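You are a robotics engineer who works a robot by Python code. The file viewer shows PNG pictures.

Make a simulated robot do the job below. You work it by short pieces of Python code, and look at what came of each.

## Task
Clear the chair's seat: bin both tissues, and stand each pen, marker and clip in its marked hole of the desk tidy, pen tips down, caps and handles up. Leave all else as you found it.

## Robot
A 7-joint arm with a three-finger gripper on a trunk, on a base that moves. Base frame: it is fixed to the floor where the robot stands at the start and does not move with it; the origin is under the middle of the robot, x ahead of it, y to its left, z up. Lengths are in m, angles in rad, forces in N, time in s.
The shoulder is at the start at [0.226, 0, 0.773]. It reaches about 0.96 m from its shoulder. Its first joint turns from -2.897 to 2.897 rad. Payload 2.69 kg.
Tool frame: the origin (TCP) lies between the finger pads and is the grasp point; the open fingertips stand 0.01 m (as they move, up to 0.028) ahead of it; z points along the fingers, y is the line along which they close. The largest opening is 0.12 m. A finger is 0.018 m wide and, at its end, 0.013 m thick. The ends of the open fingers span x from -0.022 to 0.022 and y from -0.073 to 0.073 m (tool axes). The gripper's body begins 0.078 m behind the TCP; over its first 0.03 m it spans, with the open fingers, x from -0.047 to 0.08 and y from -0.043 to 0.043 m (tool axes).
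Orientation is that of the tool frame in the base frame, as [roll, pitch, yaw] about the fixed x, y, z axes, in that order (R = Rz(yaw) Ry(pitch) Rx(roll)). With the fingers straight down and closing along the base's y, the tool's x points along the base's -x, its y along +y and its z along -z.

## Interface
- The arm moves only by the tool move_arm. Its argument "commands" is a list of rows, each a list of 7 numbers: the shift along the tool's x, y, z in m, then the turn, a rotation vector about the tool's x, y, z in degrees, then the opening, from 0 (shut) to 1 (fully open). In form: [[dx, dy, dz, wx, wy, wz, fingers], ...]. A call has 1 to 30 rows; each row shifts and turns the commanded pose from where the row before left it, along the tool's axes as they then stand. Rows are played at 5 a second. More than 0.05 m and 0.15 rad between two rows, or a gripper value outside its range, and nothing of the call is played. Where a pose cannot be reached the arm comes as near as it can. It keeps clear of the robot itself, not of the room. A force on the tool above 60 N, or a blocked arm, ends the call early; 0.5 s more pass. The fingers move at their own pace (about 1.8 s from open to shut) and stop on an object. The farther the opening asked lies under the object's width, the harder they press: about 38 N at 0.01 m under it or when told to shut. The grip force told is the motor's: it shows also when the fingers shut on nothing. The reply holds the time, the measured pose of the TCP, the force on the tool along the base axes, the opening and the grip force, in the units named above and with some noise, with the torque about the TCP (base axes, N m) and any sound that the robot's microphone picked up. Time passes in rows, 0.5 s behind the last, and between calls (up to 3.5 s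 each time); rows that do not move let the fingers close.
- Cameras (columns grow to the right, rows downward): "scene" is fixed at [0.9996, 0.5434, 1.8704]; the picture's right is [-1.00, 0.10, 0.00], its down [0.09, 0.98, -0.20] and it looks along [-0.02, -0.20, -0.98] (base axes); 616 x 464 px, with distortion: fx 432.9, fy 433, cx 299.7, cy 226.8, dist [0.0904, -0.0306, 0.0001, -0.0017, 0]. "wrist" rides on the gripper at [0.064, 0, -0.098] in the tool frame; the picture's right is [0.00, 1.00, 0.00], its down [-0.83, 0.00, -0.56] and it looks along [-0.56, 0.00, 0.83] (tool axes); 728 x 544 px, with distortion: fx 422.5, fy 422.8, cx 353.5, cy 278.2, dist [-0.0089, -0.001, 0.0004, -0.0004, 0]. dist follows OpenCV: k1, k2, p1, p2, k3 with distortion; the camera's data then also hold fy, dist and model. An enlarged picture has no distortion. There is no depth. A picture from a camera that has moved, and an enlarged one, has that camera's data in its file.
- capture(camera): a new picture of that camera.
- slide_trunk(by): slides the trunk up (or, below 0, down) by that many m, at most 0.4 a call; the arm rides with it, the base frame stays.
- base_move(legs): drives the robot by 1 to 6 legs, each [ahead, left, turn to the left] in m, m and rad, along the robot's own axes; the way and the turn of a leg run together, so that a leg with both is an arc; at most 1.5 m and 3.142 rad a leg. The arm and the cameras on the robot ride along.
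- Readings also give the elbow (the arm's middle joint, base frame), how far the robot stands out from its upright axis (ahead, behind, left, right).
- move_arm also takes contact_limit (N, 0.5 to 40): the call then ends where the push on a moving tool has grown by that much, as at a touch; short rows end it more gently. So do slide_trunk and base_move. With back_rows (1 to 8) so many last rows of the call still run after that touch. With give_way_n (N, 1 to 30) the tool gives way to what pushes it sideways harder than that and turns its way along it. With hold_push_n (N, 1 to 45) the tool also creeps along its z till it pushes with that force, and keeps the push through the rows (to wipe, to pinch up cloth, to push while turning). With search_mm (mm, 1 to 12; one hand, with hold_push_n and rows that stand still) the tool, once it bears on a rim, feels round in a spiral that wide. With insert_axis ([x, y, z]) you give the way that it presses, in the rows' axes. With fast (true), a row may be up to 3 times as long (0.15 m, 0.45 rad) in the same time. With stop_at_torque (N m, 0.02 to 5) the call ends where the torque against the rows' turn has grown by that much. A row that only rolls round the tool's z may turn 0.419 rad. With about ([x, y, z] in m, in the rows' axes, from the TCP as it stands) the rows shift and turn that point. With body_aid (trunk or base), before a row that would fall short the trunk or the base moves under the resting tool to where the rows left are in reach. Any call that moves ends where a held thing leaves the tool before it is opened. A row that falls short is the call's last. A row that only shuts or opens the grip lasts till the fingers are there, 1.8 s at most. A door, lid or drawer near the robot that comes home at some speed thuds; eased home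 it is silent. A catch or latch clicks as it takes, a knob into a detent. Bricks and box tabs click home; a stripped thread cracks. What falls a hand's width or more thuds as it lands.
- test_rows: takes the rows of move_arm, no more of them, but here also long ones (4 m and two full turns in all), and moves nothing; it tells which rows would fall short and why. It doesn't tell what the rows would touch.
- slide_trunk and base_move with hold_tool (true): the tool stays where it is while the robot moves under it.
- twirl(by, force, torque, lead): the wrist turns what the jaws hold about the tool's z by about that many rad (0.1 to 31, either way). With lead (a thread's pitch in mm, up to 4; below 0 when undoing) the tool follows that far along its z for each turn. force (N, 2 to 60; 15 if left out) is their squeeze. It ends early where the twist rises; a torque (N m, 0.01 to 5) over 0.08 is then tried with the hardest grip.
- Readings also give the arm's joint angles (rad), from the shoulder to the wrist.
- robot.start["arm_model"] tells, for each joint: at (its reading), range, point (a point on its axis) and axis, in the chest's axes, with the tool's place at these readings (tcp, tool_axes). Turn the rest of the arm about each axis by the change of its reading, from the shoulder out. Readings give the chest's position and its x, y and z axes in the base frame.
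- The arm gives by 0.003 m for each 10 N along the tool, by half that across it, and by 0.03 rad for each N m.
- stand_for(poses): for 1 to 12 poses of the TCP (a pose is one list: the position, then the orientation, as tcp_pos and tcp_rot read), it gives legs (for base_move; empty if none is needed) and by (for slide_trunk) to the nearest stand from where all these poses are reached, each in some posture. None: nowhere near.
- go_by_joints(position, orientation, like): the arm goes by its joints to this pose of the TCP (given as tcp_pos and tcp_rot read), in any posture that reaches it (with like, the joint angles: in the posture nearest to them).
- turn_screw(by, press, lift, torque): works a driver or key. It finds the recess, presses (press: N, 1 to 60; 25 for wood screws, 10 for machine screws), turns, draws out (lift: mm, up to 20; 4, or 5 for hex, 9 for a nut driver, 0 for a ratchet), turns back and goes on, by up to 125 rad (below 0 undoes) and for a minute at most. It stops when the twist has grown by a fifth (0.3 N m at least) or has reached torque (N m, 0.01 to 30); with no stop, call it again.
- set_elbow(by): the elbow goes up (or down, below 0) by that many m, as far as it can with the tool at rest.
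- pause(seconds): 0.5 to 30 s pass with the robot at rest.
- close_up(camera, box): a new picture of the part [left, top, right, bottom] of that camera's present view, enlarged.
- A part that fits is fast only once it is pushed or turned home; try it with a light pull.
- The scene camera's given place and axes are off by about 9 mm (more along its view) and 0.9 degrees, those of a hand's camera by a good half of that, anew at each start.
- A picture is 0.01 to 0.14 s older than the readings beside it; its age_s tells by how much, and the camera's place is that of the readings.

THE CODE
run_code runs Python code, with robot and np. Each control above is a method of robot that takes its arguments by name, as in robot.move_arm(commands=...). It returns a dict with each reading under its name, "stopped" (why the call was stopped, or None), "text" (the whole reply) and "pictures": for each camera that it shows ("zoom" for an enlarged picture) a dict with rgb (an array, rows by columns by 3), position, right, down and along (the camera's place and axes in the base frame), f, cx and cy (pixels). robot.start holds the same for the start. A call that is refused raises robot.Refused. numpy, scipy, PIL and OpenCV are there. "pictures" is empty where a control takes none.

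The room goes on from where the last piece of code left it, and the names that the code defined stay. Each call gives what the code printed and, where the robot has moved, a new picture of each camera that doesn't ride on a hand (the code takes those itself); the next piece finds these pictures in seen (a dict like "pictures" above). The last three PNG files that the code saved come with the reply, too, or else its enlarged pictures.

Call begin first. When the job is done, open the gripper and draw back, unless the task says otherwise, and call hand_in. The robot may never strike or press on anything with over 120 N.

Request:
begin()

```text
The code runs in /workdir/runs/start0.
clock: 0.0
tcp_pos: [0.4675, -0.5057, 0.602]
tcp_rot: [-3.142, -0.001, 3.142]
wrist_force: [0.1, -0.2, 0.2]
moment: [0.02, 0.03, 0.02]
finger_gap: 0.1201
grip_force: 0.0
joint angles: [1.805, 1.304, -1.107, 1.546, 1.262, -2.011, -0.391]
elbow: [0.1761, -0.3467, 0.6935]
trunk travel left (down, up): [-0.35, 0.263]
robot x, y, heading: [0.0012, 0.0009, 0.005]
stands out: [0.516, 0.306, 0.306, 0.588]
chest position: [0.1261, -0.0002, 0.7739]
chest axes: [[1.0, 0.0, 0.0], [0.0, 1.0, 0.0], [0.0, 0.0, 1.0]]
at 0 s; pictures: scene
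```

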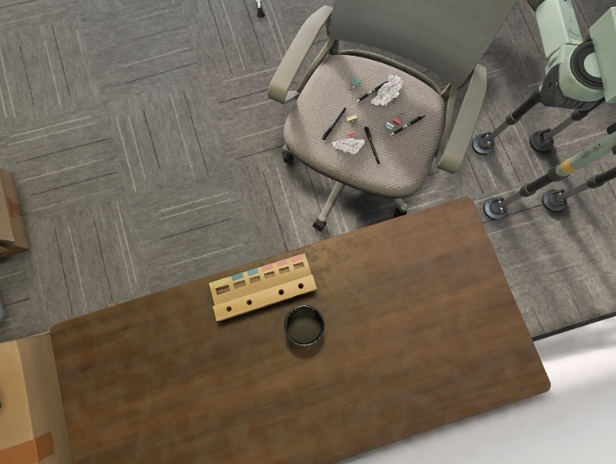

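```python
import pprint
from PIL import Image
print(robot.start.keys())
for k,v in robot.start.items():
    if k!='pictures': print(k, v)
for k,v in robot.start['pictures'].items():
    print(k,{a:b for a,b in v.items() if a!='rgb'})
r=robot.close_up(camera='scene',box=[300,50,460,180])
Image.fromarray(r['pictures']['zoom']['rgb']).save('a.png')
print(r['text']); print({a:b for a,b in r['pictures']['zoom'].items() if a!='rgb'}); zs=r['pictures']['zoom']
r=robot.close_up(camera='scene',box=[195,235,345,355])
Image.fromarray(r['pictures']['zoom']['rgb']).save('b.png'); zt=r['pictures']['zoom']
r=robot.capture(camera='wrist')
Image.fromarray(r['pictures']['wrist']['rgb']).save('c.png')
print({a:b for a,b in r['pictures']['wrist'].items() if a!='rgb'})
```

```text
dict_keys(['stopped', 'text', 'clock', 'tcp_pos', 'tcp_rot', 'wrist_force', 'moment', 'finger_gap', 'grip_force', 'joint angles', 'elbow', 'trunk travel left (down, up)', 'robot x, y, heading', 'stands out', 'chest position', 'chest axes', 'pictures', 'arm_model'])
stopped None
text clock: 0.0
tcp_pos: [0.4675, -0.5057, 0.602]
tcp_rot: [-3.142, -0.001, 3.142]
wrist_force: [0.1, -0.2, 0.2]
moment: [0.02, 0.03, 0.02]
finger_gap: 0.1201
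grip_force: 0.0
joint angles: [1.805, 1.304, -1.107, 1.546, 1.262, -2.011, -0.391]
elbow: [0.1761, -0.3467, 0.6935]
trunk travel left (down, up): [-0.35, 0.263]
robot x, y, heading: [0.0012, 0.0009, 0.005]
stands out: [0.516, 0.306, 0.306, 0.588]
chest position: [0.1261, -0.0002, 0.7739]
chest axes: [[1.0, 0.0, 0.0], [0.0, 1.0, 0.0], [0.0, 0.0, 1.0]]
clock 0.0
tcp_pos [0.4675, -0.5057, 0.602]
tcp_rot [-3.142, -0.001, 3.142]
wrist_force [0.1, -0.2, 0.2]
moment [0.02, 0.03, 0.02]
finger_gap 0.1201
grip_force 0.0
joint angles [1.805, 1.304, -1.107, 1.546, 1.262, -2.011, -0.391]
elbow [0.1761, -0.3467, 0.6935]
trunk travel left (down, up) [-0.35, 0.263]
robot x, y, heading [0.0012, 0.0009, 0.005]
stands out [0.516, 0.306, 0.306, 0.588]
chest position [0.1261, -0.0002, 0.7739]
chest axes [[1.0, 0.0, 0.0], [0.0, 1.0, 0.0], [0.0, 0.0, 1.0]]
arm_model {'at': [1.80554, 1.30306, -1.10671, 1.54723, 1.26257, -2.00992, -0.3913], 'range': [[-2.86234, 2.86234], [-1.15192, 2.16421], [-2.56563, 2.56563], [0.03491, 2.56563], [-2.86234, 2.86234], [-2.00713, 2.00713], [-3.00197, 3.00197]], 'point': [[0.1, 0.0, 0.1], [0.1, 0.0, 0.0], [0.0758, -0.1013, -0.0286], [0.049, -0.3491, -0.08], [0.1368, -0.4216, -0.0407], [0.3416, -0.5061, 0.0634], [0.3416, -0.5061, -0.0066]], 'axis': [[0.0, 0.0, -1.0], [-0.9726, 0.2326, 0.0], [-0.2243, -0.9379, -0.2645], [-0.4903, -0.126, 0.8624], [0.8367, -0.3451, 0.4253], [-0.3813, -0.9244, 0.0], [0.0001, 0.0, -1.0]], 'slides': [False, False, False, False, False, False, False], 'tcp': [0.3416, -0.5061, -0.172], 'tool_axes': [[-1.0, 0.0, -0.0001], [0.0, 1.0, 0.0], [0.0001, 0.0, -1.0]]}
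scene {'position': array([0.9996, 0.5434, 1.8704]), 'right': array([-0.9954,  0.0963,  0.    ]), 'down': array([ 0.0944,  0.976 , -0.1962]), 'along': array([-0.0189, -0.1952, -0.9806]), 'f': 432.9, 'cx': 299.7, 'cy': 226.8, 'fy': 433.0, 'dist': array([ 0.0904, -0.0306,  0.0001, -0.0017,  0.    ]), 'model': 'radial', 'age_s': 0.024}
wrist {'position': array([ 0.4038, -0.5056,  0.6989]), 'right': array([-4.6e-03,  1.0e+00, -2.0e-04]), 'down': array([0.8308, 0.0039, 0.5565]), 'along': array([ 0.5565,  0.0024, -0.8308]), 'f': 422.5, 'cx': 353.5, 'cy': 278.2, 'fy': 422.8, 'dist': array([-0.0089, -0.001 ,  0.0004, -0.0004,  0.    ]), 'model': 'radial', 'age_s': 0.032}
3.61 times; it has an f, cx and cy of its own
{'position': array([0.9996, 0.5434, 1.8704]), 'right': array([-0.9954,  0.0963,  0.    ]), 'down': array([ 0.0944,  0.976 , -0.1962]), 'along': array([-0.0189, -0.1952, -0.9806]), 'f': 1560.9, 'cx': 21.3, 'cy': 628.7, 'age_s': 0.024}
{'position': array([ 0.4038, -0.5056,  0.6989]), 'right': array([-4.6e-03,  1.0e+00, -2.0e-04]), 'down': array([0.8308, 0.0039, 0.5565]), 'along': array([ 0.5565,  0.0024, -0.8308]), 'f': 422.5, 'cx': 353.5, 'cy': 278.2, 'fy': 422.8, 'dist': array([-0.0089, -0.001 ,  0.0004, -0.0004,  0.    ]), 'model': 'radial', 'age_s': 0.032}
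at 0 s; pictures: a.png, b.png, c.png
```

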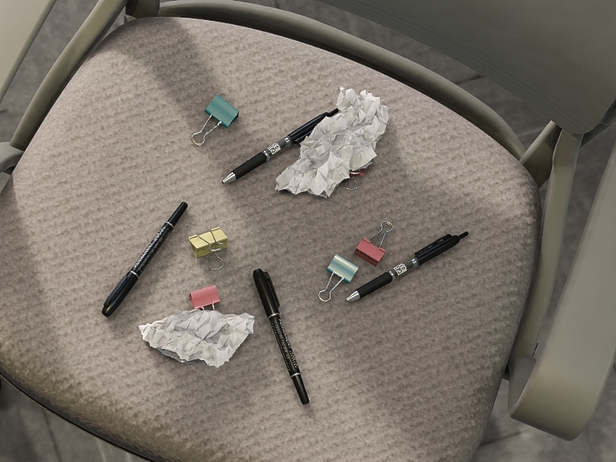

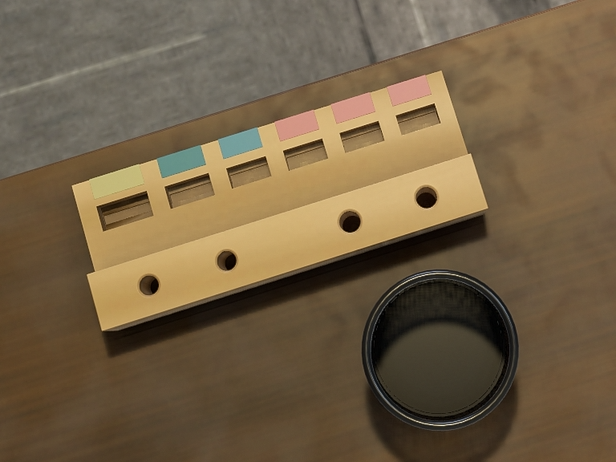

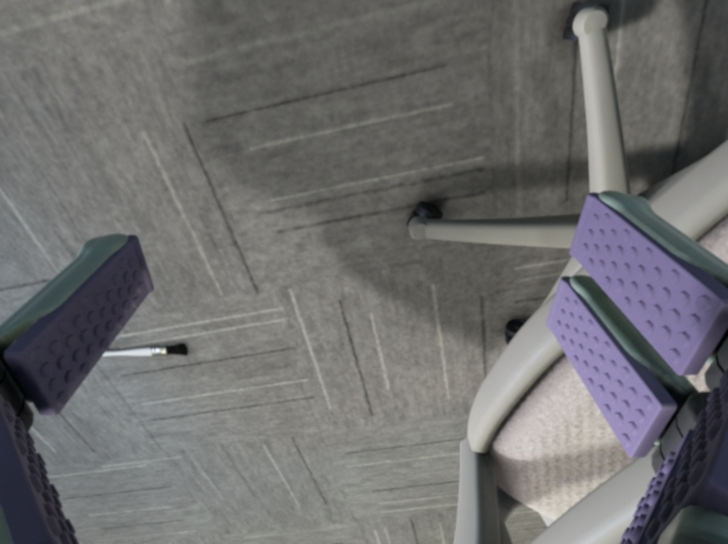

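```python
r=robot.close_up(camera='scene',box=[400,0,616,240])
Image.fromarray(r['pictures']['zoom']['rgb']).save('a.png')
r=robot.close_up(camera='scene',box=[240,0,540,240])
Image.fromarray(r['pictures']['zoom']['rgb']).save('b.png')
Image.fromarray(robot.start['pictures']['scene']['rgb']).resize((1232,928),Image.LANCZOS).save('c.png')
import cv2
def ray(p,u,v):
    if 'dist' in p:
        K=np.array([[p['f'],0,p['cx']],[0,p.get('fy',p['f']),p['cy']],[0,0,1]])
        x,y=cv2.undistortPoints(np.array([[[u,v]]],float),K,np.array(p['dist'],float))[0,0]
    else:
        x,y=(u-p['cx'])/p['f'],(v-p['cy'])/p['f']
    d=np.array(p['along'])+x*np.array(p['right'])+y*np.array(p['down'])
    return np.array(p['position']),d/np.linalg.norm(d)
def onz(p,u,v,z):
    o,d=ray(p,u,v); return o+d*(z-o[2])/d[2]
np.set_printoptions(precision=4,suppress=True,linewidth=150)
S=robot.start['pictures']['scene']
for n,u,v,z in [('desk c1',470,198,.74),('desk c2',551,390,.74),('desk c3',51,326,.74),('tidy',263,287,.78),('cup',304,326,.84),('seat',365,125,.47),('armR f',448,168,.66),('armR b',481,68,.66),('armL f',276,97,.66),('armL b',328,9,.66),('wheel',320,224,.03),('wheel',400,211,.03),('wheel',288,155,.03),('rw',483,144,.04),('rw',496,209,.04),('rw',541,141,.04),('rw',555,200,.04)]:
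    print(n,onz(S,u,v,z))
```

```text
desk c1 [0.518  0.2842 0.74  ]
desk c2 [0.4144 0.7746 0.74  ]
desk c3 [1.6137 0.5082 0.74  ]
tidy [1.0843 0.4698 0.78  ]
cup [0.9923 0.5719 0.84  ]
seat [ 0.7145 -0.069   0.47  ]
armR f [0.5311 0.1708 0.66  ]
armR b [ 0.3867 -0.1291  0.66  ]
armL f [ 1.0087 -0.1005  0.66  ]
armL b [ 0.8221 -0.3745  0.66  ]
wheel [0.8752 0.1732 0.03  ]
wheel [0.523  0.1493 0.03  ]
wheel [ 0.9846 -0.1539  0.03  ]
rw [ 0.1233 -0.1136  0.04  ]
rw [0.1197 0.1827 0.04  ]
rw [-0.1248 -0.1003  0.04  ]
rw [-0.1301  0.168   0.04  ]
at 0 s; pictures: a.png, b.png, c.png
```

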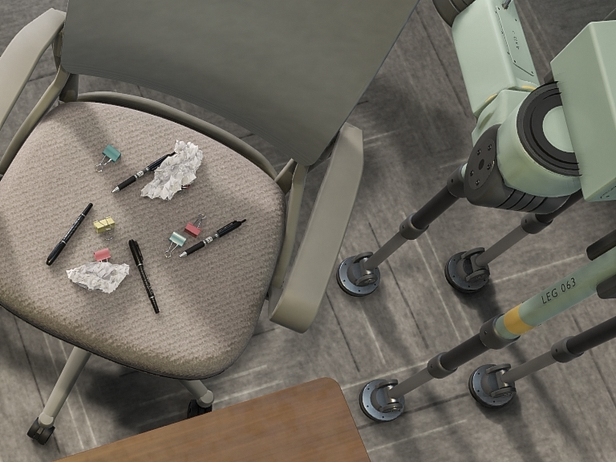

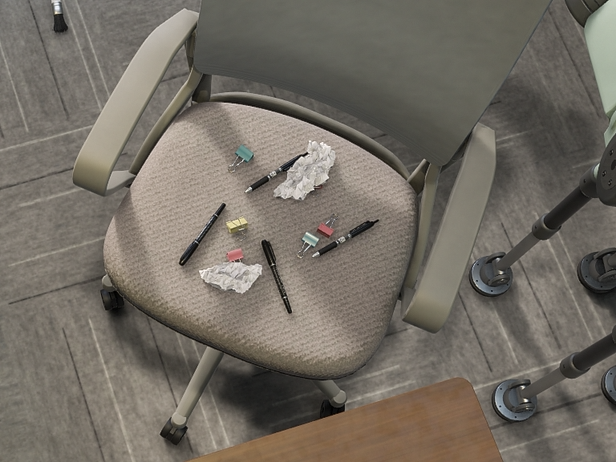

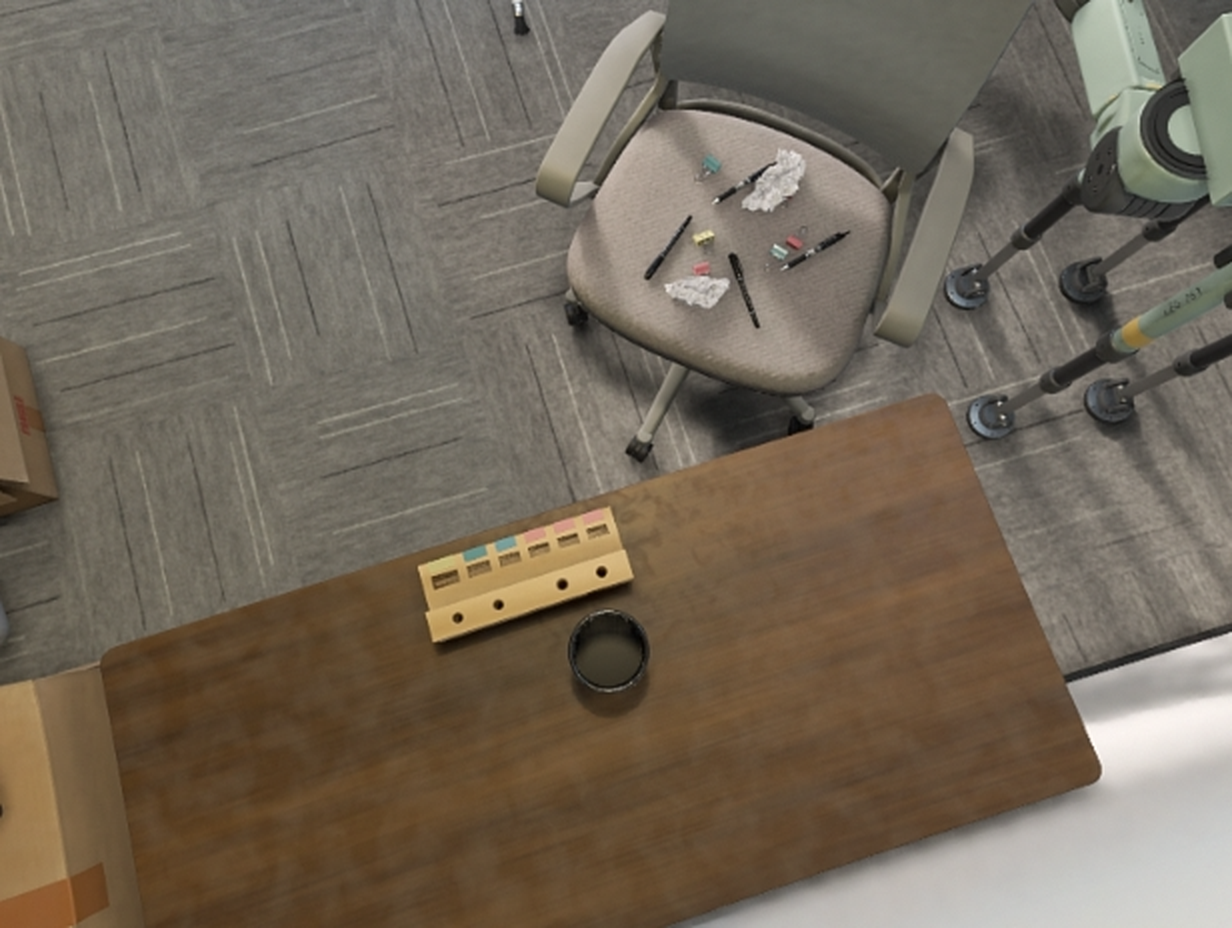

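```python
from scipy.spatial.transform import Rotation as Rot
AM=robot.start['arm_model']
ST={'r':robot.start}
def upd(r):
    if 'tcp_pos' in r: ST['r']=r
    return r
def pose(r=None):
    r=r or ST['r']; return np.array(r['tcp_pos'],float),Rot.from_euler('xyz',r['tcp_rot']).as_matrix()
def brief(r=None):
    r=r or ST['r']
    print('t',r.get('clock'),'pos',r['tcp_pos'],'rot',r['tcp_rot'],'F',r['wrist_force'],'gap',r['finger_gap'],'gf',r['grip_force'],'q',r['joint angles'],'stopped',r['stopped'])
def fk(q,chest=None,axes=None):
    Rr=np.eye(3);t=np.zeros(3);pts=[];axs=[]
    for i in range(7):
        a=np.array(AM['axis'][i]);a=a/np.linalg.norm(a);p=np.array(AM['point'][i])
        pts.append(Rr@p+t);axs.append(Rr@a)
        Ri=Rot.from_rotvec(a*(q[i]-AM['at'][i])).as_matrix()
        t=t+Rr@(p-Ri@p);Rr=Rr@Ri
    tcp=Rr@np.array(AM['tcp'])+t;Rt=Rr@np.array(AM['tool_axes']).T
    pts=np.array(pts);axs=np.array(axs)
    if chest is not None:
        A=np.array(axes).T
        return A@tcp+chest,A@Rt,pts@A.T+chest,axs@A.T
    return tcp,Rt,pts,axs
print(fk(np.zeros(7)))
def snap(name=None):
    r=robot.capture(camera='wrist');p=r['pictures']['wrist']
    if name: Image.fromarray(p['rgb']).save(name)
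    return p
def mosaic(ps,name,cols=2,scale=1.0):
    ims=[p['rgb'] if isinstance(p,dict) else p for p in ps]
    h=max(i.shape[0] for i in ims);w=max(i.shape[1] for i in ims)
    rows=(len(ims)+cols-1)//cols
    M=np.zeros((h*rows,w*cols,3),np.uint8)
    for k,i in enumerate(ims): M[(k//cols)*h:(k//cols)*h+i.shape[0],(k%cols)*w:(k%cols)*w+i.shape[1]]=i
    im=Image.fromarray(M)
    if scale!=1: im=im.resize((int(im.width*scale),int(im.height*scale)),Image.LANCZOS)
    im.save(name)
pan=[snap()]
# roll so that camera looks to -y, -x
r=upd(robot.move_arm(commands=[[0,0,0,0,0,22.5,1]]*4)); brief(); pan.append(snap())
print(r['text'])
print(pan[-1]['along'])
mosaic(pan,'a.png')
```

```text
(array([ 0.1001,  0.    , -0.9554]), array([[-1.    , -0.0001,  0.    ],
       [-0.0001,  1.    ,  0.    ],
       [-0.    ,  0.    , -1.    ]]), array([[ 0.1   ,  0.    ,  0.1   ],
       [ 0.1   ,  0.    ,  0.    ],
       [ 0.1   ,  0.    , -0.108 ],
       [ 0.1353,  0.    , -0.36  ],
       [ 0.1001,  0.    , -0.4752],
       [ 0.1001,  0.    , -0.72  ],
       [ 0.1001,  0.    , -0.79  ]]), array([[ 0.    ,  0.    , -1.    ],
       [-0.    , -1.    ,  0.    ],
       [ 0.    ,  0.    , -1.    ],
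       [ 0.0001, -1.    , -0.    ],
       [ 0.0001,  0.    , -1.    ],
       [ 0.0001, -1.    ,  0.    ],
       [ 0.    ,  0.    , -1.    ]]))
t 1.3 pos [0.4672, -0.5062, 0.6019] rot [-3.141, 0.003, 1.563] F [-0.7, -0.1, -0.4] gap 0.1201 gf 0.1 q [1.887, 1.541, -1.379, 1.548, 1.534, -1.763, 1.232] stopped None
clock: 1.3
tcp_pos: [0.4672, -0.5062, 0.6019]
tcp_rot: [-3.141, 0.003, 1.563]
wrist_force: [-0.7, -0.1, -0.4]
moment: [-0.02, -0.03, -0.01]
finger_gap: 0.1201
grip_force: 0.1
joint angles: [1.887, 1.541, -1.379, 1.548, 1.534, -1.763, 1.232]
elbow: [0.1434, -0.3525, 0.7695]
joints allow a turn about the tool's z of: [1.745, -4.189]
trunk travel left (down, up): [-0.35, 0.263]
robot x, y, heading: [0.0012, 0.0009, 0.005]
stands out: [0.549, 0.306, 0.306, 0.554]
chest position: [0.1261, -0.0002, 0.7738]
chest axes: [[1.0, 0.0, 0.0001], [0.0, 1.0, 0.0], [-0.0001, 0.0, 1.0]]
[-0.0033 -0.5574 -0.8303]
at 1 s; pictures: scene, a.png
```

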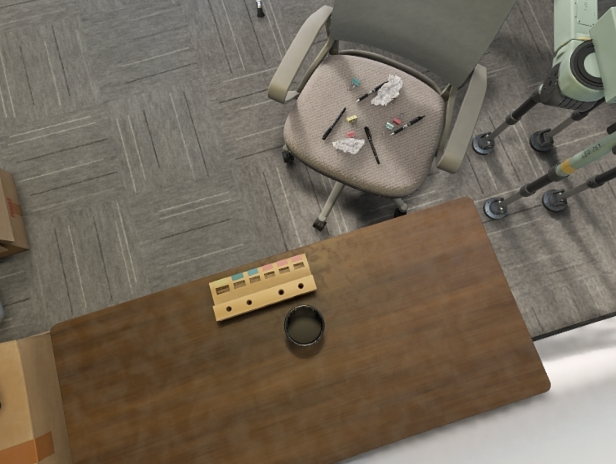

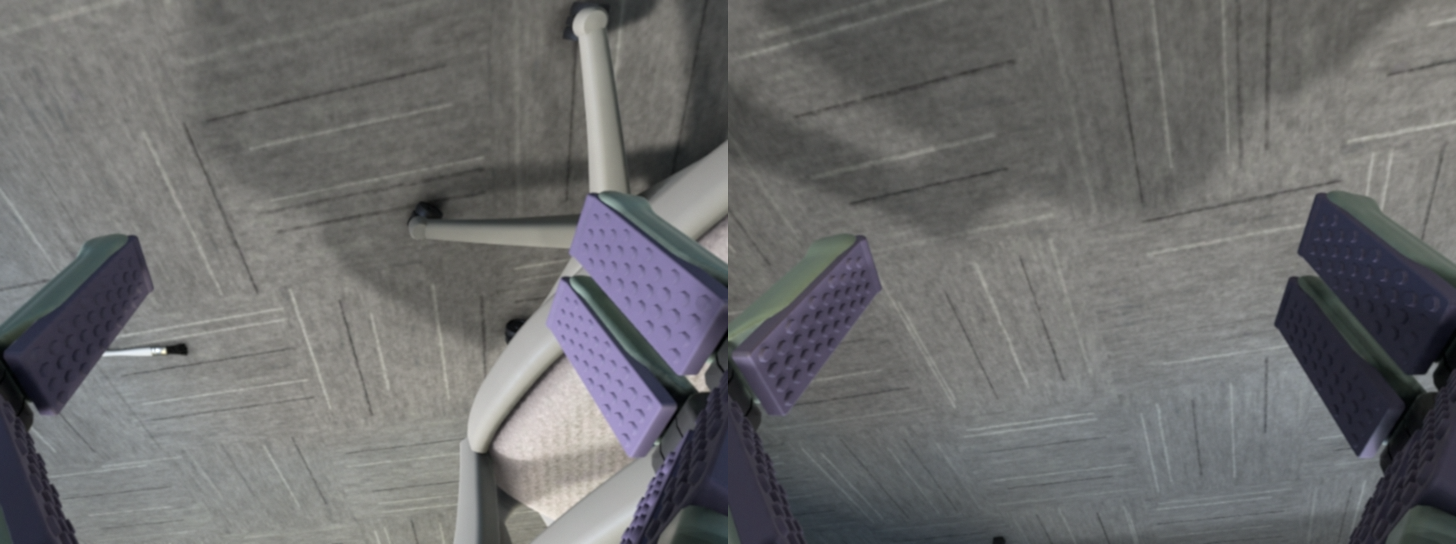

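```python
r=upd(robot.move_arm(commands=[[0,0,0,0,0,21,1]]*4)); brief(); pan=[snap()]
print(pan[-1]['along'])
r=upd(robot.move_arm(commands=[[0,0,0,0,-7,0,1]]*4)); brief(); pan.append(snap())
print(pan[-1]['along'],r['elbow'],r['stands out'])
mosaic(pan,'a.png')
```

```text
t 2.7 pos [0.4679, -0.5059, 0.602] rot [3.141, 0.004, 0.105] F [-0.2, -0.1, -0.2] gap 0.1201 gf 0.1 q [1.88, 1.531, -1.358, 1.543, 1.522, -1.785, 2.69] stopped None
[-0.5548 -0.061  -0.8297]
t 4.0 pos [0.4673, -0.5074, 0.6018] rot [3.137, 0.492, 0.106] F [0.6, 0.3, 0.7] gap 0.1201 gf 0.0 q [1.607, 1.817, -1.785, 1.344, 1.658, -1.873, 2.707] stopped None
[-0.8774 -0.0979 -0.4698] [0.2466, -0.3503, 0.8524] [0.635, 0.306, 0.306, 0.587]
at 4 s; pictures: scene, a.png
```

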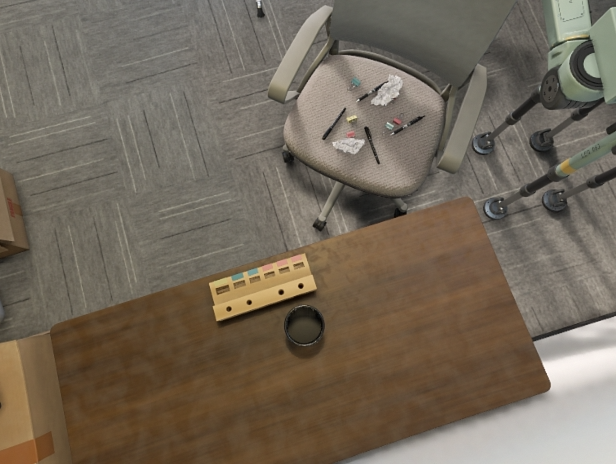

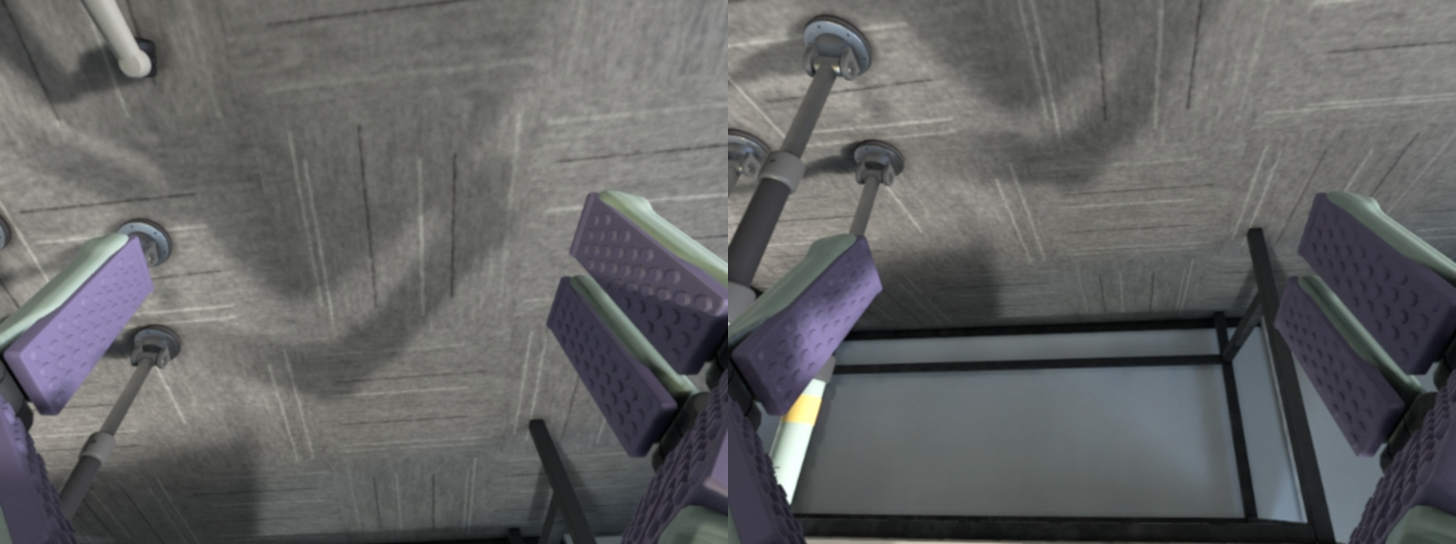

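```python
print('table leg',onz(pan[0],537,421,0),onz(pan[1],1255-728,229,0), 'far leg',onz(pan[1],1219-728,313,0))
print('wheel',onz(pan[0],140,58,0.03))
W0=robot.start['pictures']['wrist']
print('brush',onz(W0,187,349,0.005),onz(W0,104,353,0.005),onz(S,261,17,0.005))
print('wheels',onz(W0,587,18,0.04),onz(W0,422,218,0.04))
def rows_to(p1,R1,g=None,p0=None,R0=None,step=0.04,rstep=0.12,n=None):
    if p0 is None: p0,R0=CMD['p'],CMD['R']
    if g is None: g=CMD['g']
    rv=Rot.from_matrix(R0.T@R1).as_rotvec();d=np.array(p1)-p0
    if n is None: n=int(max(1,np.ceil(np.linalg.norm(d)/step-1e-9),np.ceil(np.linalg.norm(rv)/rstep-1e-9)))
    rows=[];R=R0.copy()
    for i in range(n):
        rows.append([float(x) for x in list(R.T@d/n)+list(np.degrees(rv/n))+[g]])
        R=R@Rot.from_rotvec(rv/n).as_matrix()
    return rows
CMD={'g':1.0}
def sync():
    CMD['p'],CMD['R']=pose()
def Rzx(z,x):
    z=np.array(z,float);z/=np.linalg.norm(z);x=np.array(x,float);x=x-z*(x@z);x/=np.linalg.norm(x)
    return np.column_stack([x,np.cross(z,x),z])
def hd(a): 
    a=np.radians(a);return np.array([np.cos(a),np.sin(a),0.])
UP=np.array([0,0,1.])
def look(az,tilt):
    # tool z tilted from straight down toward azimuth az by tilt; camera side (x) is opposite/below
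    t=np.radians(tilt);return Rzx(hd(az)*np.sin(t)-UP*np.cos(t),-hd(az)*np.cos(t)-UP*np.sin(t))
r=upd(robot.move_arm(commands=[[0,0,0,0,7,0,1]]*4+[[0,0,0,0,0,-21,1]]*4+[[0,0,0,0,-6,0,1]]*4)); brief(); pan=[snap()]
print(pan[-1]['along'],r['elbow'],r['stands out'])
mosaic(pan,'a.png',cols=1)
```

```text
table leg [-0.3255 -1.0731  0.    ] [-0.3216 -1.069   0.    ] far leg [-0.8861 -1.1995  0.    ]
wheel [ 0.4264 -0.2074  0.03  ]
brush [ 1.0601 -0.8739  0.005 ] [ 1.0735 -1.0639  0.005 ] [ 1.0482 -0.8596  0.005 ]
wheels [ 0.4254 -0.1935  0.04  ] [ 0.7204 -0.3868  0.04  ]
t 6.8 pos [0.4681, -0.5067, 0.5995] rot [3.14, 0.418, 1.572] F [-0.5, -0.7, -0.2] gap 0.1201 gf 0.2 q [1.991, 1.772, -1.609, 1.894, 1.332, -1.433, 1.508] stopped None
[ 0.005  -0.846  -0.5332] [0.1121, -0.3361, 0.8464] [0.549, 0.306, 0.306, 0.53]
at 7 s; pictures: scene, a.png
```

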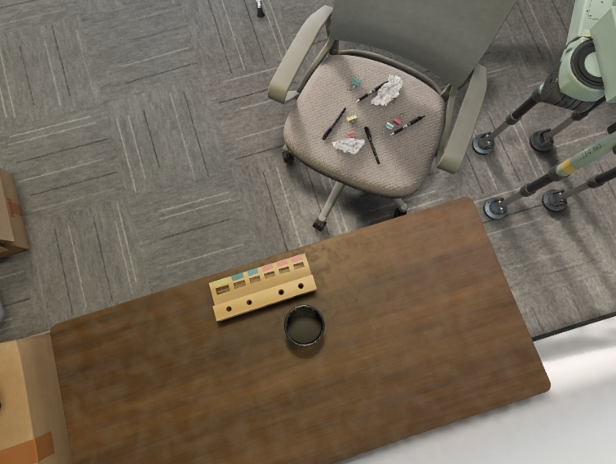

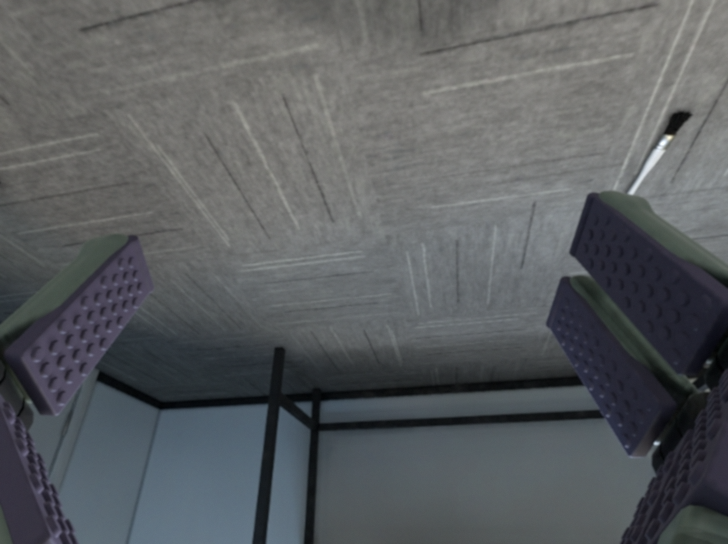

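```python
print('table2 leg',onz(pan[0],279,349,0),onz(pan[0],316,390,0))
print('brush',onz(pan[0],683,115,0.005),onz(pan[0],630,192,0.005))
r=upd(robot.base_move(legs=[[-0.04,-0.3,0],[0.05,-0.35,0],[0.2,-0.25,0]])); print(r['text'])
pan=[snap('a.png')]
```

```text
table2 leg [ 0.1786 -1.9956  0.    ] [ 0.2908 -2.5261  0.    ]
brush [ 1.07   -0.8904  0.005 ] [ 1.0839 -1.0892  0.005 ]
clock: 14.8
tcp_pos: [0.6758, -1.4091, 0.6011]
tcp_rot: [-3.141, 0.416, 1.57]
wrist_force: [0.1, -0.1, 0.5]
moment: [-0.05, 0.01, -0.04]
finger_gap: 0.1201
grip_force: 0.1
joint angles: [1.99, 1.773, -1.607, 1.892, 1.335, -1.436, 1.506]
elbow: [0.3229, -1.2403, 0.8471]
trunk travel left (down, up): [-0.352, 0.261]
robot x, y, heading: [0.2128, -0.904, -0.002]
stands out: [0.55, 0.306, 0.306, 0.53]
chest position: [0.3348, -0.9012, 0.7745]
chest axes: [[1.0, -0.0028, 0.0001], [0.0028, 1.0, 0.0], [-0.0001, 0.0, 1.0]]
at 15 s; pictures: scene, a.png
```

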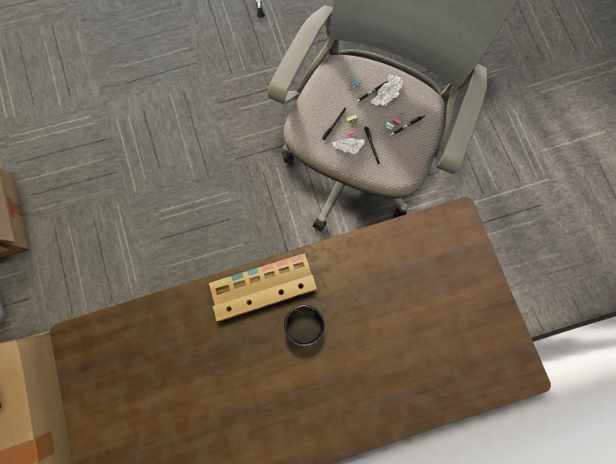

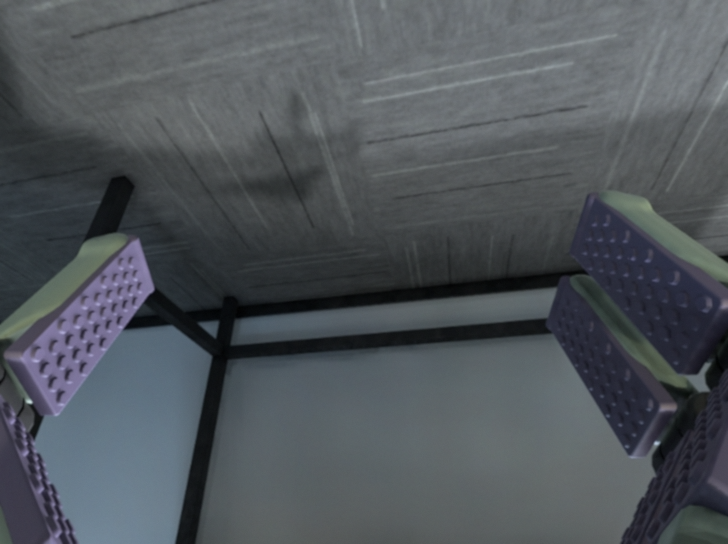

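```python
from scipy.optimize import least_squares
QR=np.array(AM['range'])
def chest(r=None):
    r=r or ST['r'];return np.array(r['chest position'],float),np.array(r['chest axes'],float)
def ik(p,R,q0,ch=None,w=0.02):
    c,A=ch or chest()
    q0=np.clip(np.array(q0,float),QR[:,0]+1e-3,QR[:,1]-1e-3)
    def f(q):
        t,Rt,_,_=fk(q,c,A)
        return np.r_[(t-p)*5,Rot.from_matrix(Rt@R.T).as_rotvec(),w*(q-q0)]
    s=least_squares(f,q0,bounds=(QR[:,0],QR[:,1]))
    e=f(s.x);return s.x,np.linalg.norm(e[:3])/5,np.linalg.norm(e[3:6])
def eul(R): return [float(x) for x in Rot.from_matrix(R).as_euler('xyz')]
r=upd(robot.slide_trunk(by=0.25)); print(r['text'])
sync()
p1=np.array([0.21+0.62,-0.9,0.95]);R1=Rzx(hd(0),UP)
for q0 in ([0.8,1.2,-1.5,1.8,0,-0.8,-1.5],[0.3,0.3,-0.5,1.8,0,-0.5,-2.5],[0.3,0.3,0,1.8,2.5,0.5,0.5]):
    print(ik(p1,R1,q0))
rows=rows_to(p1,R1,n=4)
r=robot.test_rows(commands=rows);print(r)
```

```text
clock: 18.4
tcp_pos: [0.6755, -1.4083, 0.8512]
tcp_rot: [-3.141, 0.416, 1.57]
wrist_force: [-0.3, 0.1, 0.7]
moment: [0.01, 0.03, -0.02]
finger_gap: 0.1201
grip_force: 0.1
joint angles: [1.99, 1.772, -1.606, 1.892, 1.335, -1.438, 1.504]
elbow: [0.3201, -1.2397, 1.0944]
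trunk travel left (down, up): [-0.602, 0.011]
robot x, y, heading: [0.2131, -0.9043, -0.002]
stands out: [0.549, 0.306, 0.306, 0.53]
chest position: [0.3348, -0.9017, 1.0235]
chest axes: [[1.0, -0.0029, 0.0001], [0.0029, 1.0, -0.0001], [-0.0001, 0.0001, 1.0]]
(array([ 1.4364,  1.2399, -2.2019,  2.5656, -0.9906, -1.2746, -1.4522]), np.float64(0.056106140078984026), np.float64(0.2668193363451993))
(array([-0.069 , -0.3908,  0.0317,  2.5656, -0.1472, -0.341 , -3.002 ]), np.float64(0.055984460361912555), np.float64(0.26724607433185604))
(array([-0.2127, -0.396 ,  0.1485,  2.5656,  2.8623,  0.3525,  0.2977]), np.float64(0.05595024188746748), np.float64(0.267364481585183))
{'stopped': None, 'text': 'would fall short: row 3, 4 (row 3: joint 4 at its end (1 is at the shoulder); short by 0.063 m and 0.262 rad; the last pose is in reach with the trunk moved by -0.3 m; with body_aid the robot looks for a place from which the rows are in reach)', 'would fall short': 'row 3, 4 (row 3: joint 4 at its end (1 is at the shoulder); short by 0.063 m and 0.262 rad; the last pose is in reach with the trunk moved by -0.3 m; with body_aid the robot looks for a place from which the rows are in reach)', 'pictures': {}}
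at 18 s; pictures: scene
```

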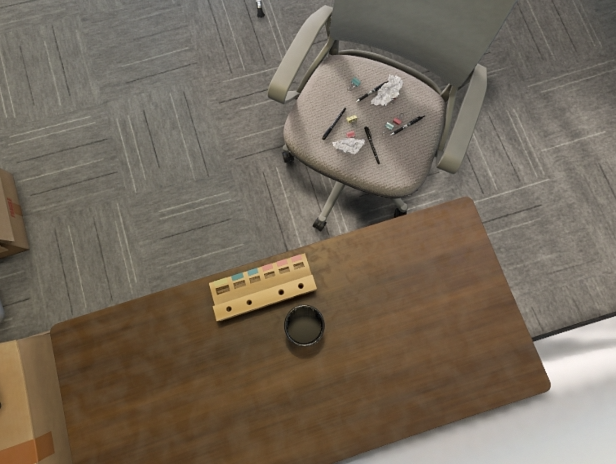

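```python
p1=np.array([0.21+0.82,-1.0,0.95]);R1=Rzx(hd(0),UP)
for q0 in ([0.8,1.2,-1.5,1.8,0,-0.8,-1.5],[0.3,0.3,-0.5,1.8,0,-0.5,-2.5],[0.3,0.3,0,1.8,2.5,0.5,0.5],[1.2,1.2,-1.3,1.8,1.5,-0.8,-2.5],[1.2,1.2,-1.3,1.8,-2.5,0.8,1.5]):
    q,e1,e2=ik(p1,R1,q0);print(q,e1,e2,fk(q,*chest())[2][3])
rows=rows_to(p1,R1,n=6)
r=robot.test_rows(commands=rows);print(r['text'])
```

```text
[ 1.408   1.3264 -1.6709  2.2305 -0.1873 -0.8251 -1.6686] 5.0406279806226676e-05 0.00012355035725638162 [ 0.525  -1.2404  0.933 ]
[ 1.0564  0.3894 -0.8936  2.2305  0.2553 -0.8672 -3.002 ] 0.00014646044021602412 0.0012234002629895983 [ 0.5358 -1.0256  0.6989]
[ 1.3799  1.5171 -1.7682  2.2287  2.8623  0.8678  1.738 ] 0.0005069799455369917 0.008233755809780047 [ 0.536  -1.2483  0.9973]
[ 1.335   0.6572 -1.2837  2.2304  0.141  -0.8067 -2.6098] 8.830945375600883e-05 0.0012041217321597975 [ 0.5204 -1.1159  0.7446]
[ 1.0544  0.3875 -0.8826  2.2287 -2.8623  0.8666  0.12  ] 0.0005601667971162801 0.008423318557406774 [ 0.5356 -1.0252  0.6987]
every row is in reach
at 18 s; pictures: scene
```

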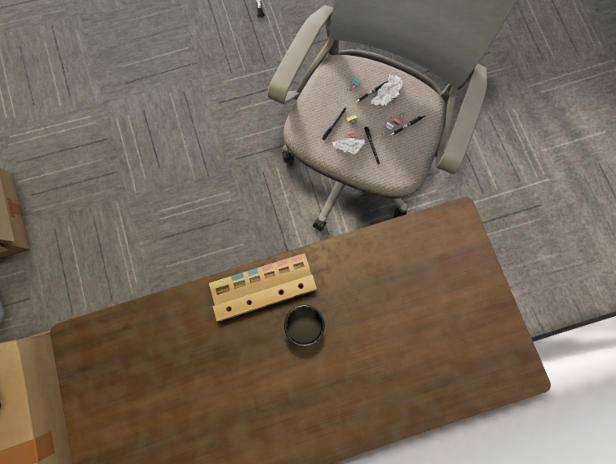

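```python
def play(rows,**kw):
    r=None
    for i in range(0,len(rows),30):
        r=upd(robot.move_arm(commands=rows[i:i+30],**kw))
        if r['stopped']: print('STOPPED',r['stopped']);break
    return r
def go(p1,R1=None,g=None,step=0.04,rstep=0.12,n=None,quiet=False,**kw):
    if R1 is None: R1=CMD['R']
    p1=np.array(p1,float)
    rows=rows_to(p1,R1,g,step=step,rstep=rstep,n=n)
    r=play(rows,**kw)
    if g is not None: CMD['g']=g
    if r['stopped']: sync()
    else: CMD['p'],CMD['R']=p1,R1
    p,R=pose()
    e=np.linalg.norm(p-p1);ea=np.linalg.norm(Rot.from_matrix(R@R1.T).as_rotvec())
    if not quiet or e>0.004 or ea>0.03: 
        brief(); print('  err',p-p1,Rot.from_matrix(R@R1.T).as_rotvec(),'elbow',r['elbow'])
    return r
go(p1,R1)
pan=[snap()]
sh=np.array([0.435,-0.9,0.95])
go(sh+0.6*hd(-40),Rzx(hd(-35),UP));pan.append(snap())
go(p1,R1)
go(sh+0.6*hd(20),Rzx(hd(40),UP));pan.append(snap())
mosaic(pan,'a.png')
```

```text
t 23.7 pos [1.0295, -0.9999, 0.9508] rot [2.143, -1.566, 1.0] F [0.3, 0.7, 0.3] gap 0.1201 gf 0.0 q [0.499, 0.269, -0.255, 2.231, 0.321, -0.93, 3.009] stopped None
  err [-0.0005  0.0001  0.0008] [-0.004   0.0026  0.0014] elbow [0.5533, -0.9574, 0.6881]
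t 25.9 pos [0.8928, -1.2839, 0.9522] rot [-0.081, -1.566, 2.616] F [-0.9, 0.9, 0.0] gap 0.1201 gf 0.0 q [0.644, 0.236, 0.113, 2.264, 0.183, -0.934, 3.007] stopped None
  err [-0.0018  0.0018  0.0022] [-0.0024 -0.0041  0.0043] elbow [0.5271, -0.9772, 0.6847]
t 28.6 pos [1.0293, -1.0017, 0.9491] rot [1.684, -1.567, 1.46] F [0.0, 0.4, -0.5] gap 0.1201 gf 0.0 q [0.394, 0.258, -0.14, 2.232, 0.33, -0.935, 2.974] stopped None
  err [-0.0007 -0.0017 -0.0009] [-0.0038  0.0004  0.0024] elbow [0.5545, -0.948, 0.6863]
t 30.8 pos [0.998, -0.6946, 0.9518] rot [2.085, -1.566, 1.754] F [0.1, -0.3, 0.4] gap 0.1201 gf 0.0 q [0.178, 0.307, -0.363, 2.189, 0.661, -0.958, 2.841] stopped None
  err [-0.0008  0.0002  0.0018] [-0.0047 -0.0009 -0.0007] elbow [0.5721, -0.9132, 0.6923]
at 31 s; pictures: scene, a.png
```

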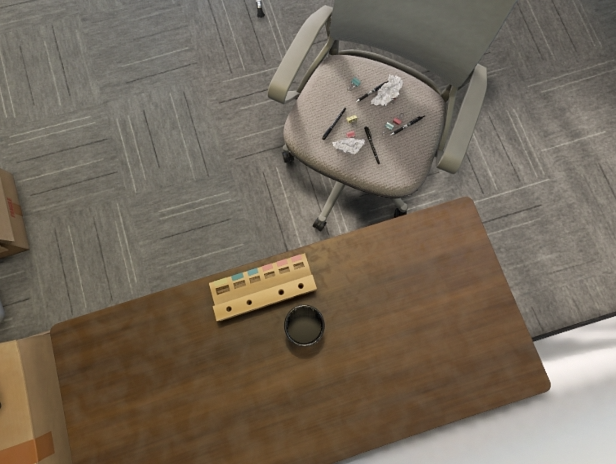

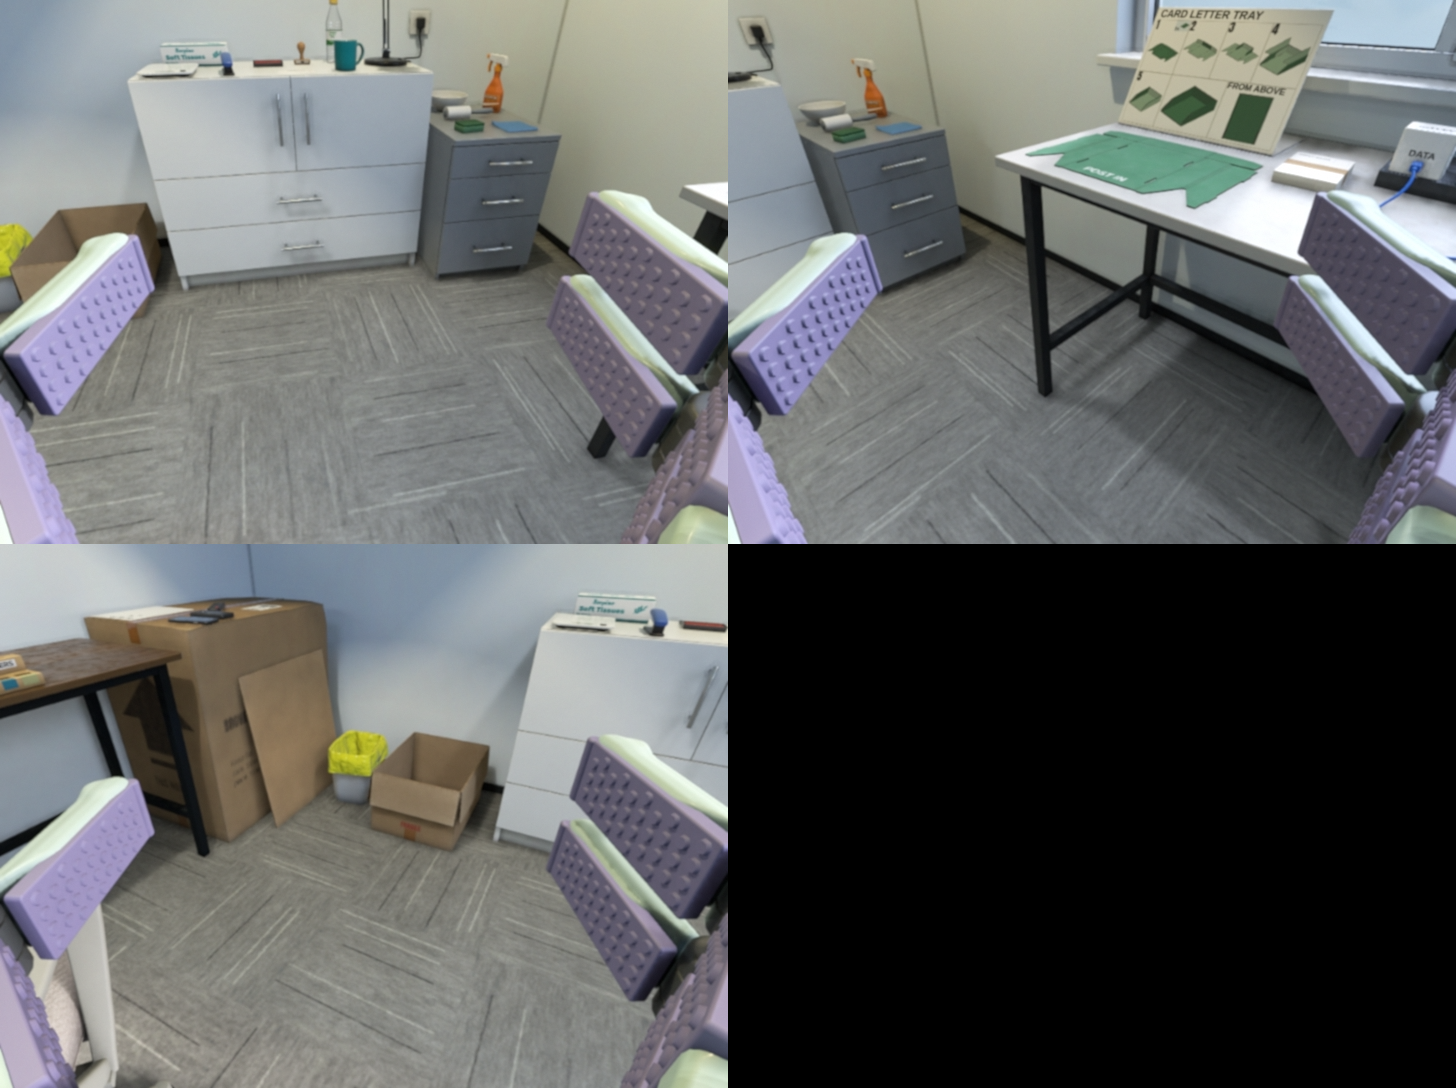

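```python
print('t2 leg',onz(pan[1],1045-728,392,0),onz(pan[0],598,455,0),'t2 corner',onz(pan[1],996-728,157,0.74))
print('bin',onz(pan[2],352,800-544,0),'desk leg',onz(pan[2],203,855-544,0))
print('cab',onz(pan[0],186,289,0),onz(pan[0],440,277,0))
def Rf(az,pitch):
    # tool pointing to azimuth az, pitched down by pitch deg; camera on top
    t=np.radians(pitch);return Rzx(hd(az)*np.cos(t)-UP*np.sin(t),hd(az)*np.sin(t)+UP*np.cos(t))
go([1.0,-1.0,0.85],Rf(0,45))
p=snap('a.png')
```

```text
t2 leg [ 1.61   -1.6513  0.    ] [ 1.6018 -1.6645  0.    ] t2 corner [ 1.6301 -1.5813  0.74  ]
bin [2.2245 0.3348 0.    ] desk leg [1.5354 0.5044 0.    ]
cab [ 2.3502 -0.3186  0.    ] [ 2.4542 -1.3843  0.    ]
t 33.8 pos [0.9991, -0.9995, 0.8526] rot [3.14, -0.791, 0.001] F [0.4, 0.0, 0.6] gap 0.1201 gf 0.1 q [0.185, 0.483, 0.058, 2.136, 0.152, -1.845, 2.995] stopped None
  err [-0.0009  0.0005  0.0026] [-0.0011 -0.0056 -0.0001] elbow [0.6295, -0.9415, 0.724]
at 34 s; pictures: scene, a.png
```

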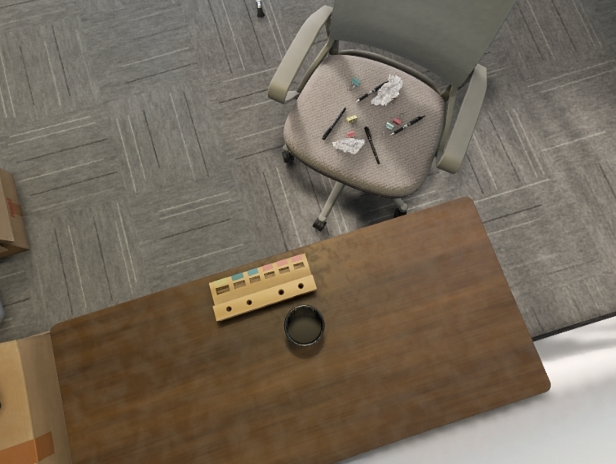

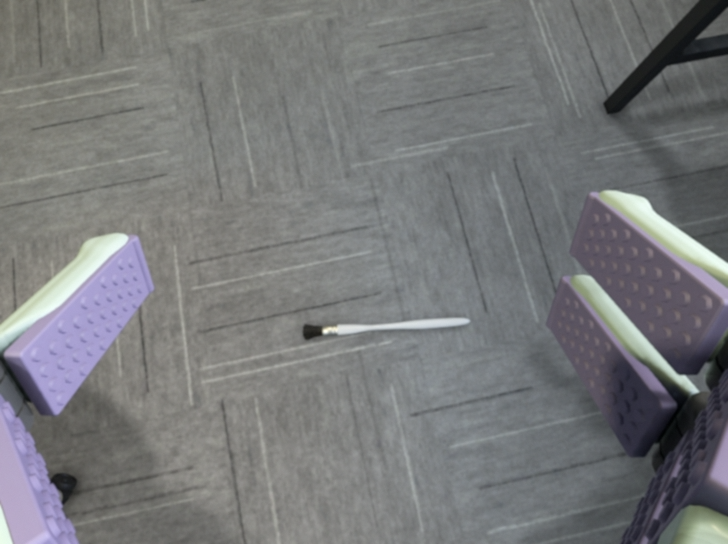

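```python
print('brush',onz(p,303,331,0.005),onz(p,470,320,0.005),'t2 leg',onz(p,609,108,0),'wheel',onz(p,64,485,0.025))
go([0.85,-0.95,1.0],Rf(45,25))
pan=[snap()]
mosaic(pan,'a.png',cols=1)
```

```text
brush [ 1.0477 -0.889   0.005 ] [ 1.0736 -1.2691  0.005 ] t2 leg [ 1.6187 -1.6578  0.    ] wheel [ 0.7268 -0.4039  0.025 ]
t 35.9 pos [0.8497, -0.9507, 0.9998] rot [3.138, -1.13, 0.789] F [0.2, -0.4, 0.0] gap 0.1201 gf 0.1 q [0.621, 0.614, 0.021, 2.363, 1.349, -1.991, 2.96] stopped None
  err [-0.0003 -0.0007 -0.0002] [-0.0042  0.0021  0.0003] elbow [0.6278, -1.0421, 0.7523]
at 36 s; pictures: scene, a.png
```

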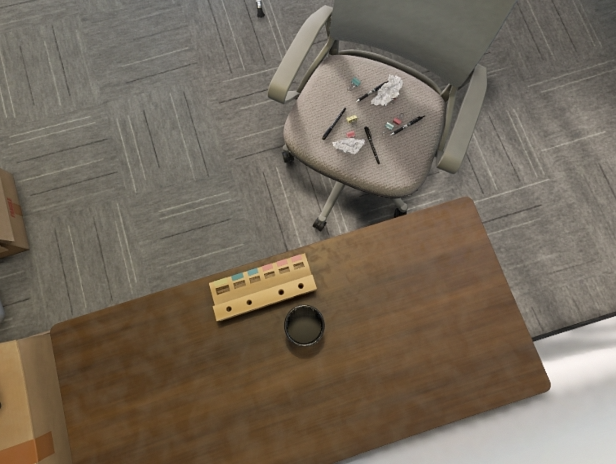

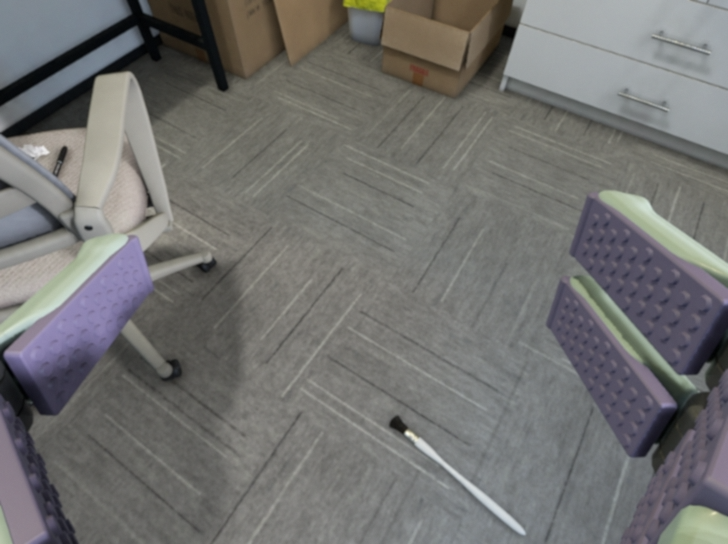

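```python
def gj(p,R,like=None):
    kw=dict(position=[float(x) for x in p],orientation=eul(R))
    if like is not None: kw['like']=[float(x) for x in like]
    r=upd(robot.go_by_joints(**kw))
    if r['stopped']: sync()
    else: CMD['p'],CMD['R']=np.array(p,float),R
    brief();print('  elbow',r['elbow'],'err',pose()[0]-p)
    return r
p1=np.array([0.98,-0.95,0.75]);R1=Rf(0,90)
for q0 in ([1.2,1.5,-1.8,1.8,-1.3,-1.5,-1.5],[1.2,1.5,-1.8,1.8,1.3,-1.5,2.5],[-1.0,1.5,1.8,1.8,-1.3,-1.5,2.5],[1.0,1.5,-1.8,1.8,-1.8,1.5,0.],[-1.0,1.5,1.8,1.8,1.8,1.5,0.]):
    q,e1,e2=ik(p1,R1,q0);print(q,round(e1,4),round(e2,4),fk(q,*chest())[2][3])
```

```text
[ 0.7825  1.0215 -1.0846  1.6188  0.9821 -2.0071 -2.5818] 0.0001 0.0011 [ 0.6808 -1.1026  0.8508]
[-0.6094  1.0197  1.082   1.6178 -0.9799 -2.0071  2.4064] 0.0003 0.0018 [ 0.7124 -0.7473  0.8502]
[-0.725   1.5038  1.6059  1.6178 -1.502  -1.5388  2.2437] 0.0 0.0002 [ 0.7283 -0.6905  0.9992]
[ 0.8971  1.508  -1.6099  1.6177 -1.6352  1.5345  0.7199] 0.0 0.0003 [ 0.6865 -1.1609  1.0007]
[-0.7251  1.5024  1.6047  1.6178  1.6408  1.5403 -0.8975] 0.0 0.0004 [ 0.7283 -0.6905  0.9988]
at 36 s; pictures: none, as the robot has not moved
```

```python
try:
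    gj(p1,R1,[0.897,1.508,-1.61,1.618,-1.635,1.53,0.72])
except robot.Refused as e: print(e)
pan=[snap()]
go([0.95,-0.95,0.85],Rf(0,115));pan.append(snap())
mosaic([np.rot90(x['rgb'],2) for x in pan],'a.png')
```

```text
t 43.1 pos [0.9796, -0.9491, 0.7495] rot [-3.14, 0.001, -0.003] F [0.8, -0.2, 0.1] gap 0.1201 gf 0.1 q [0.892, 1.513, -1.623, 1.611, -1.628, 1.52, 0.723] stopped None
  elbow [0.6892, -1.1586, 1.0054] err [-0.0004  0.0009 -0.0005]
t 44.5 pos [0.9498, -0.9492, 0.8507] rot [-3.14, 0.44, 0.003] F [-0.2, 0.2, 0.5] gap 0.1201 gf 0.0 q [0.71, 1.761, -1.716, 1.286, -1.112, 1.859, 0.572] stopped None
  err [-0.0002  0.0008  0.0007] [0.0014 0.0037 0.0023] elbow [0.7257, -1.1066, 1.0851]
at 45 s; pictures: scene, a.png
```

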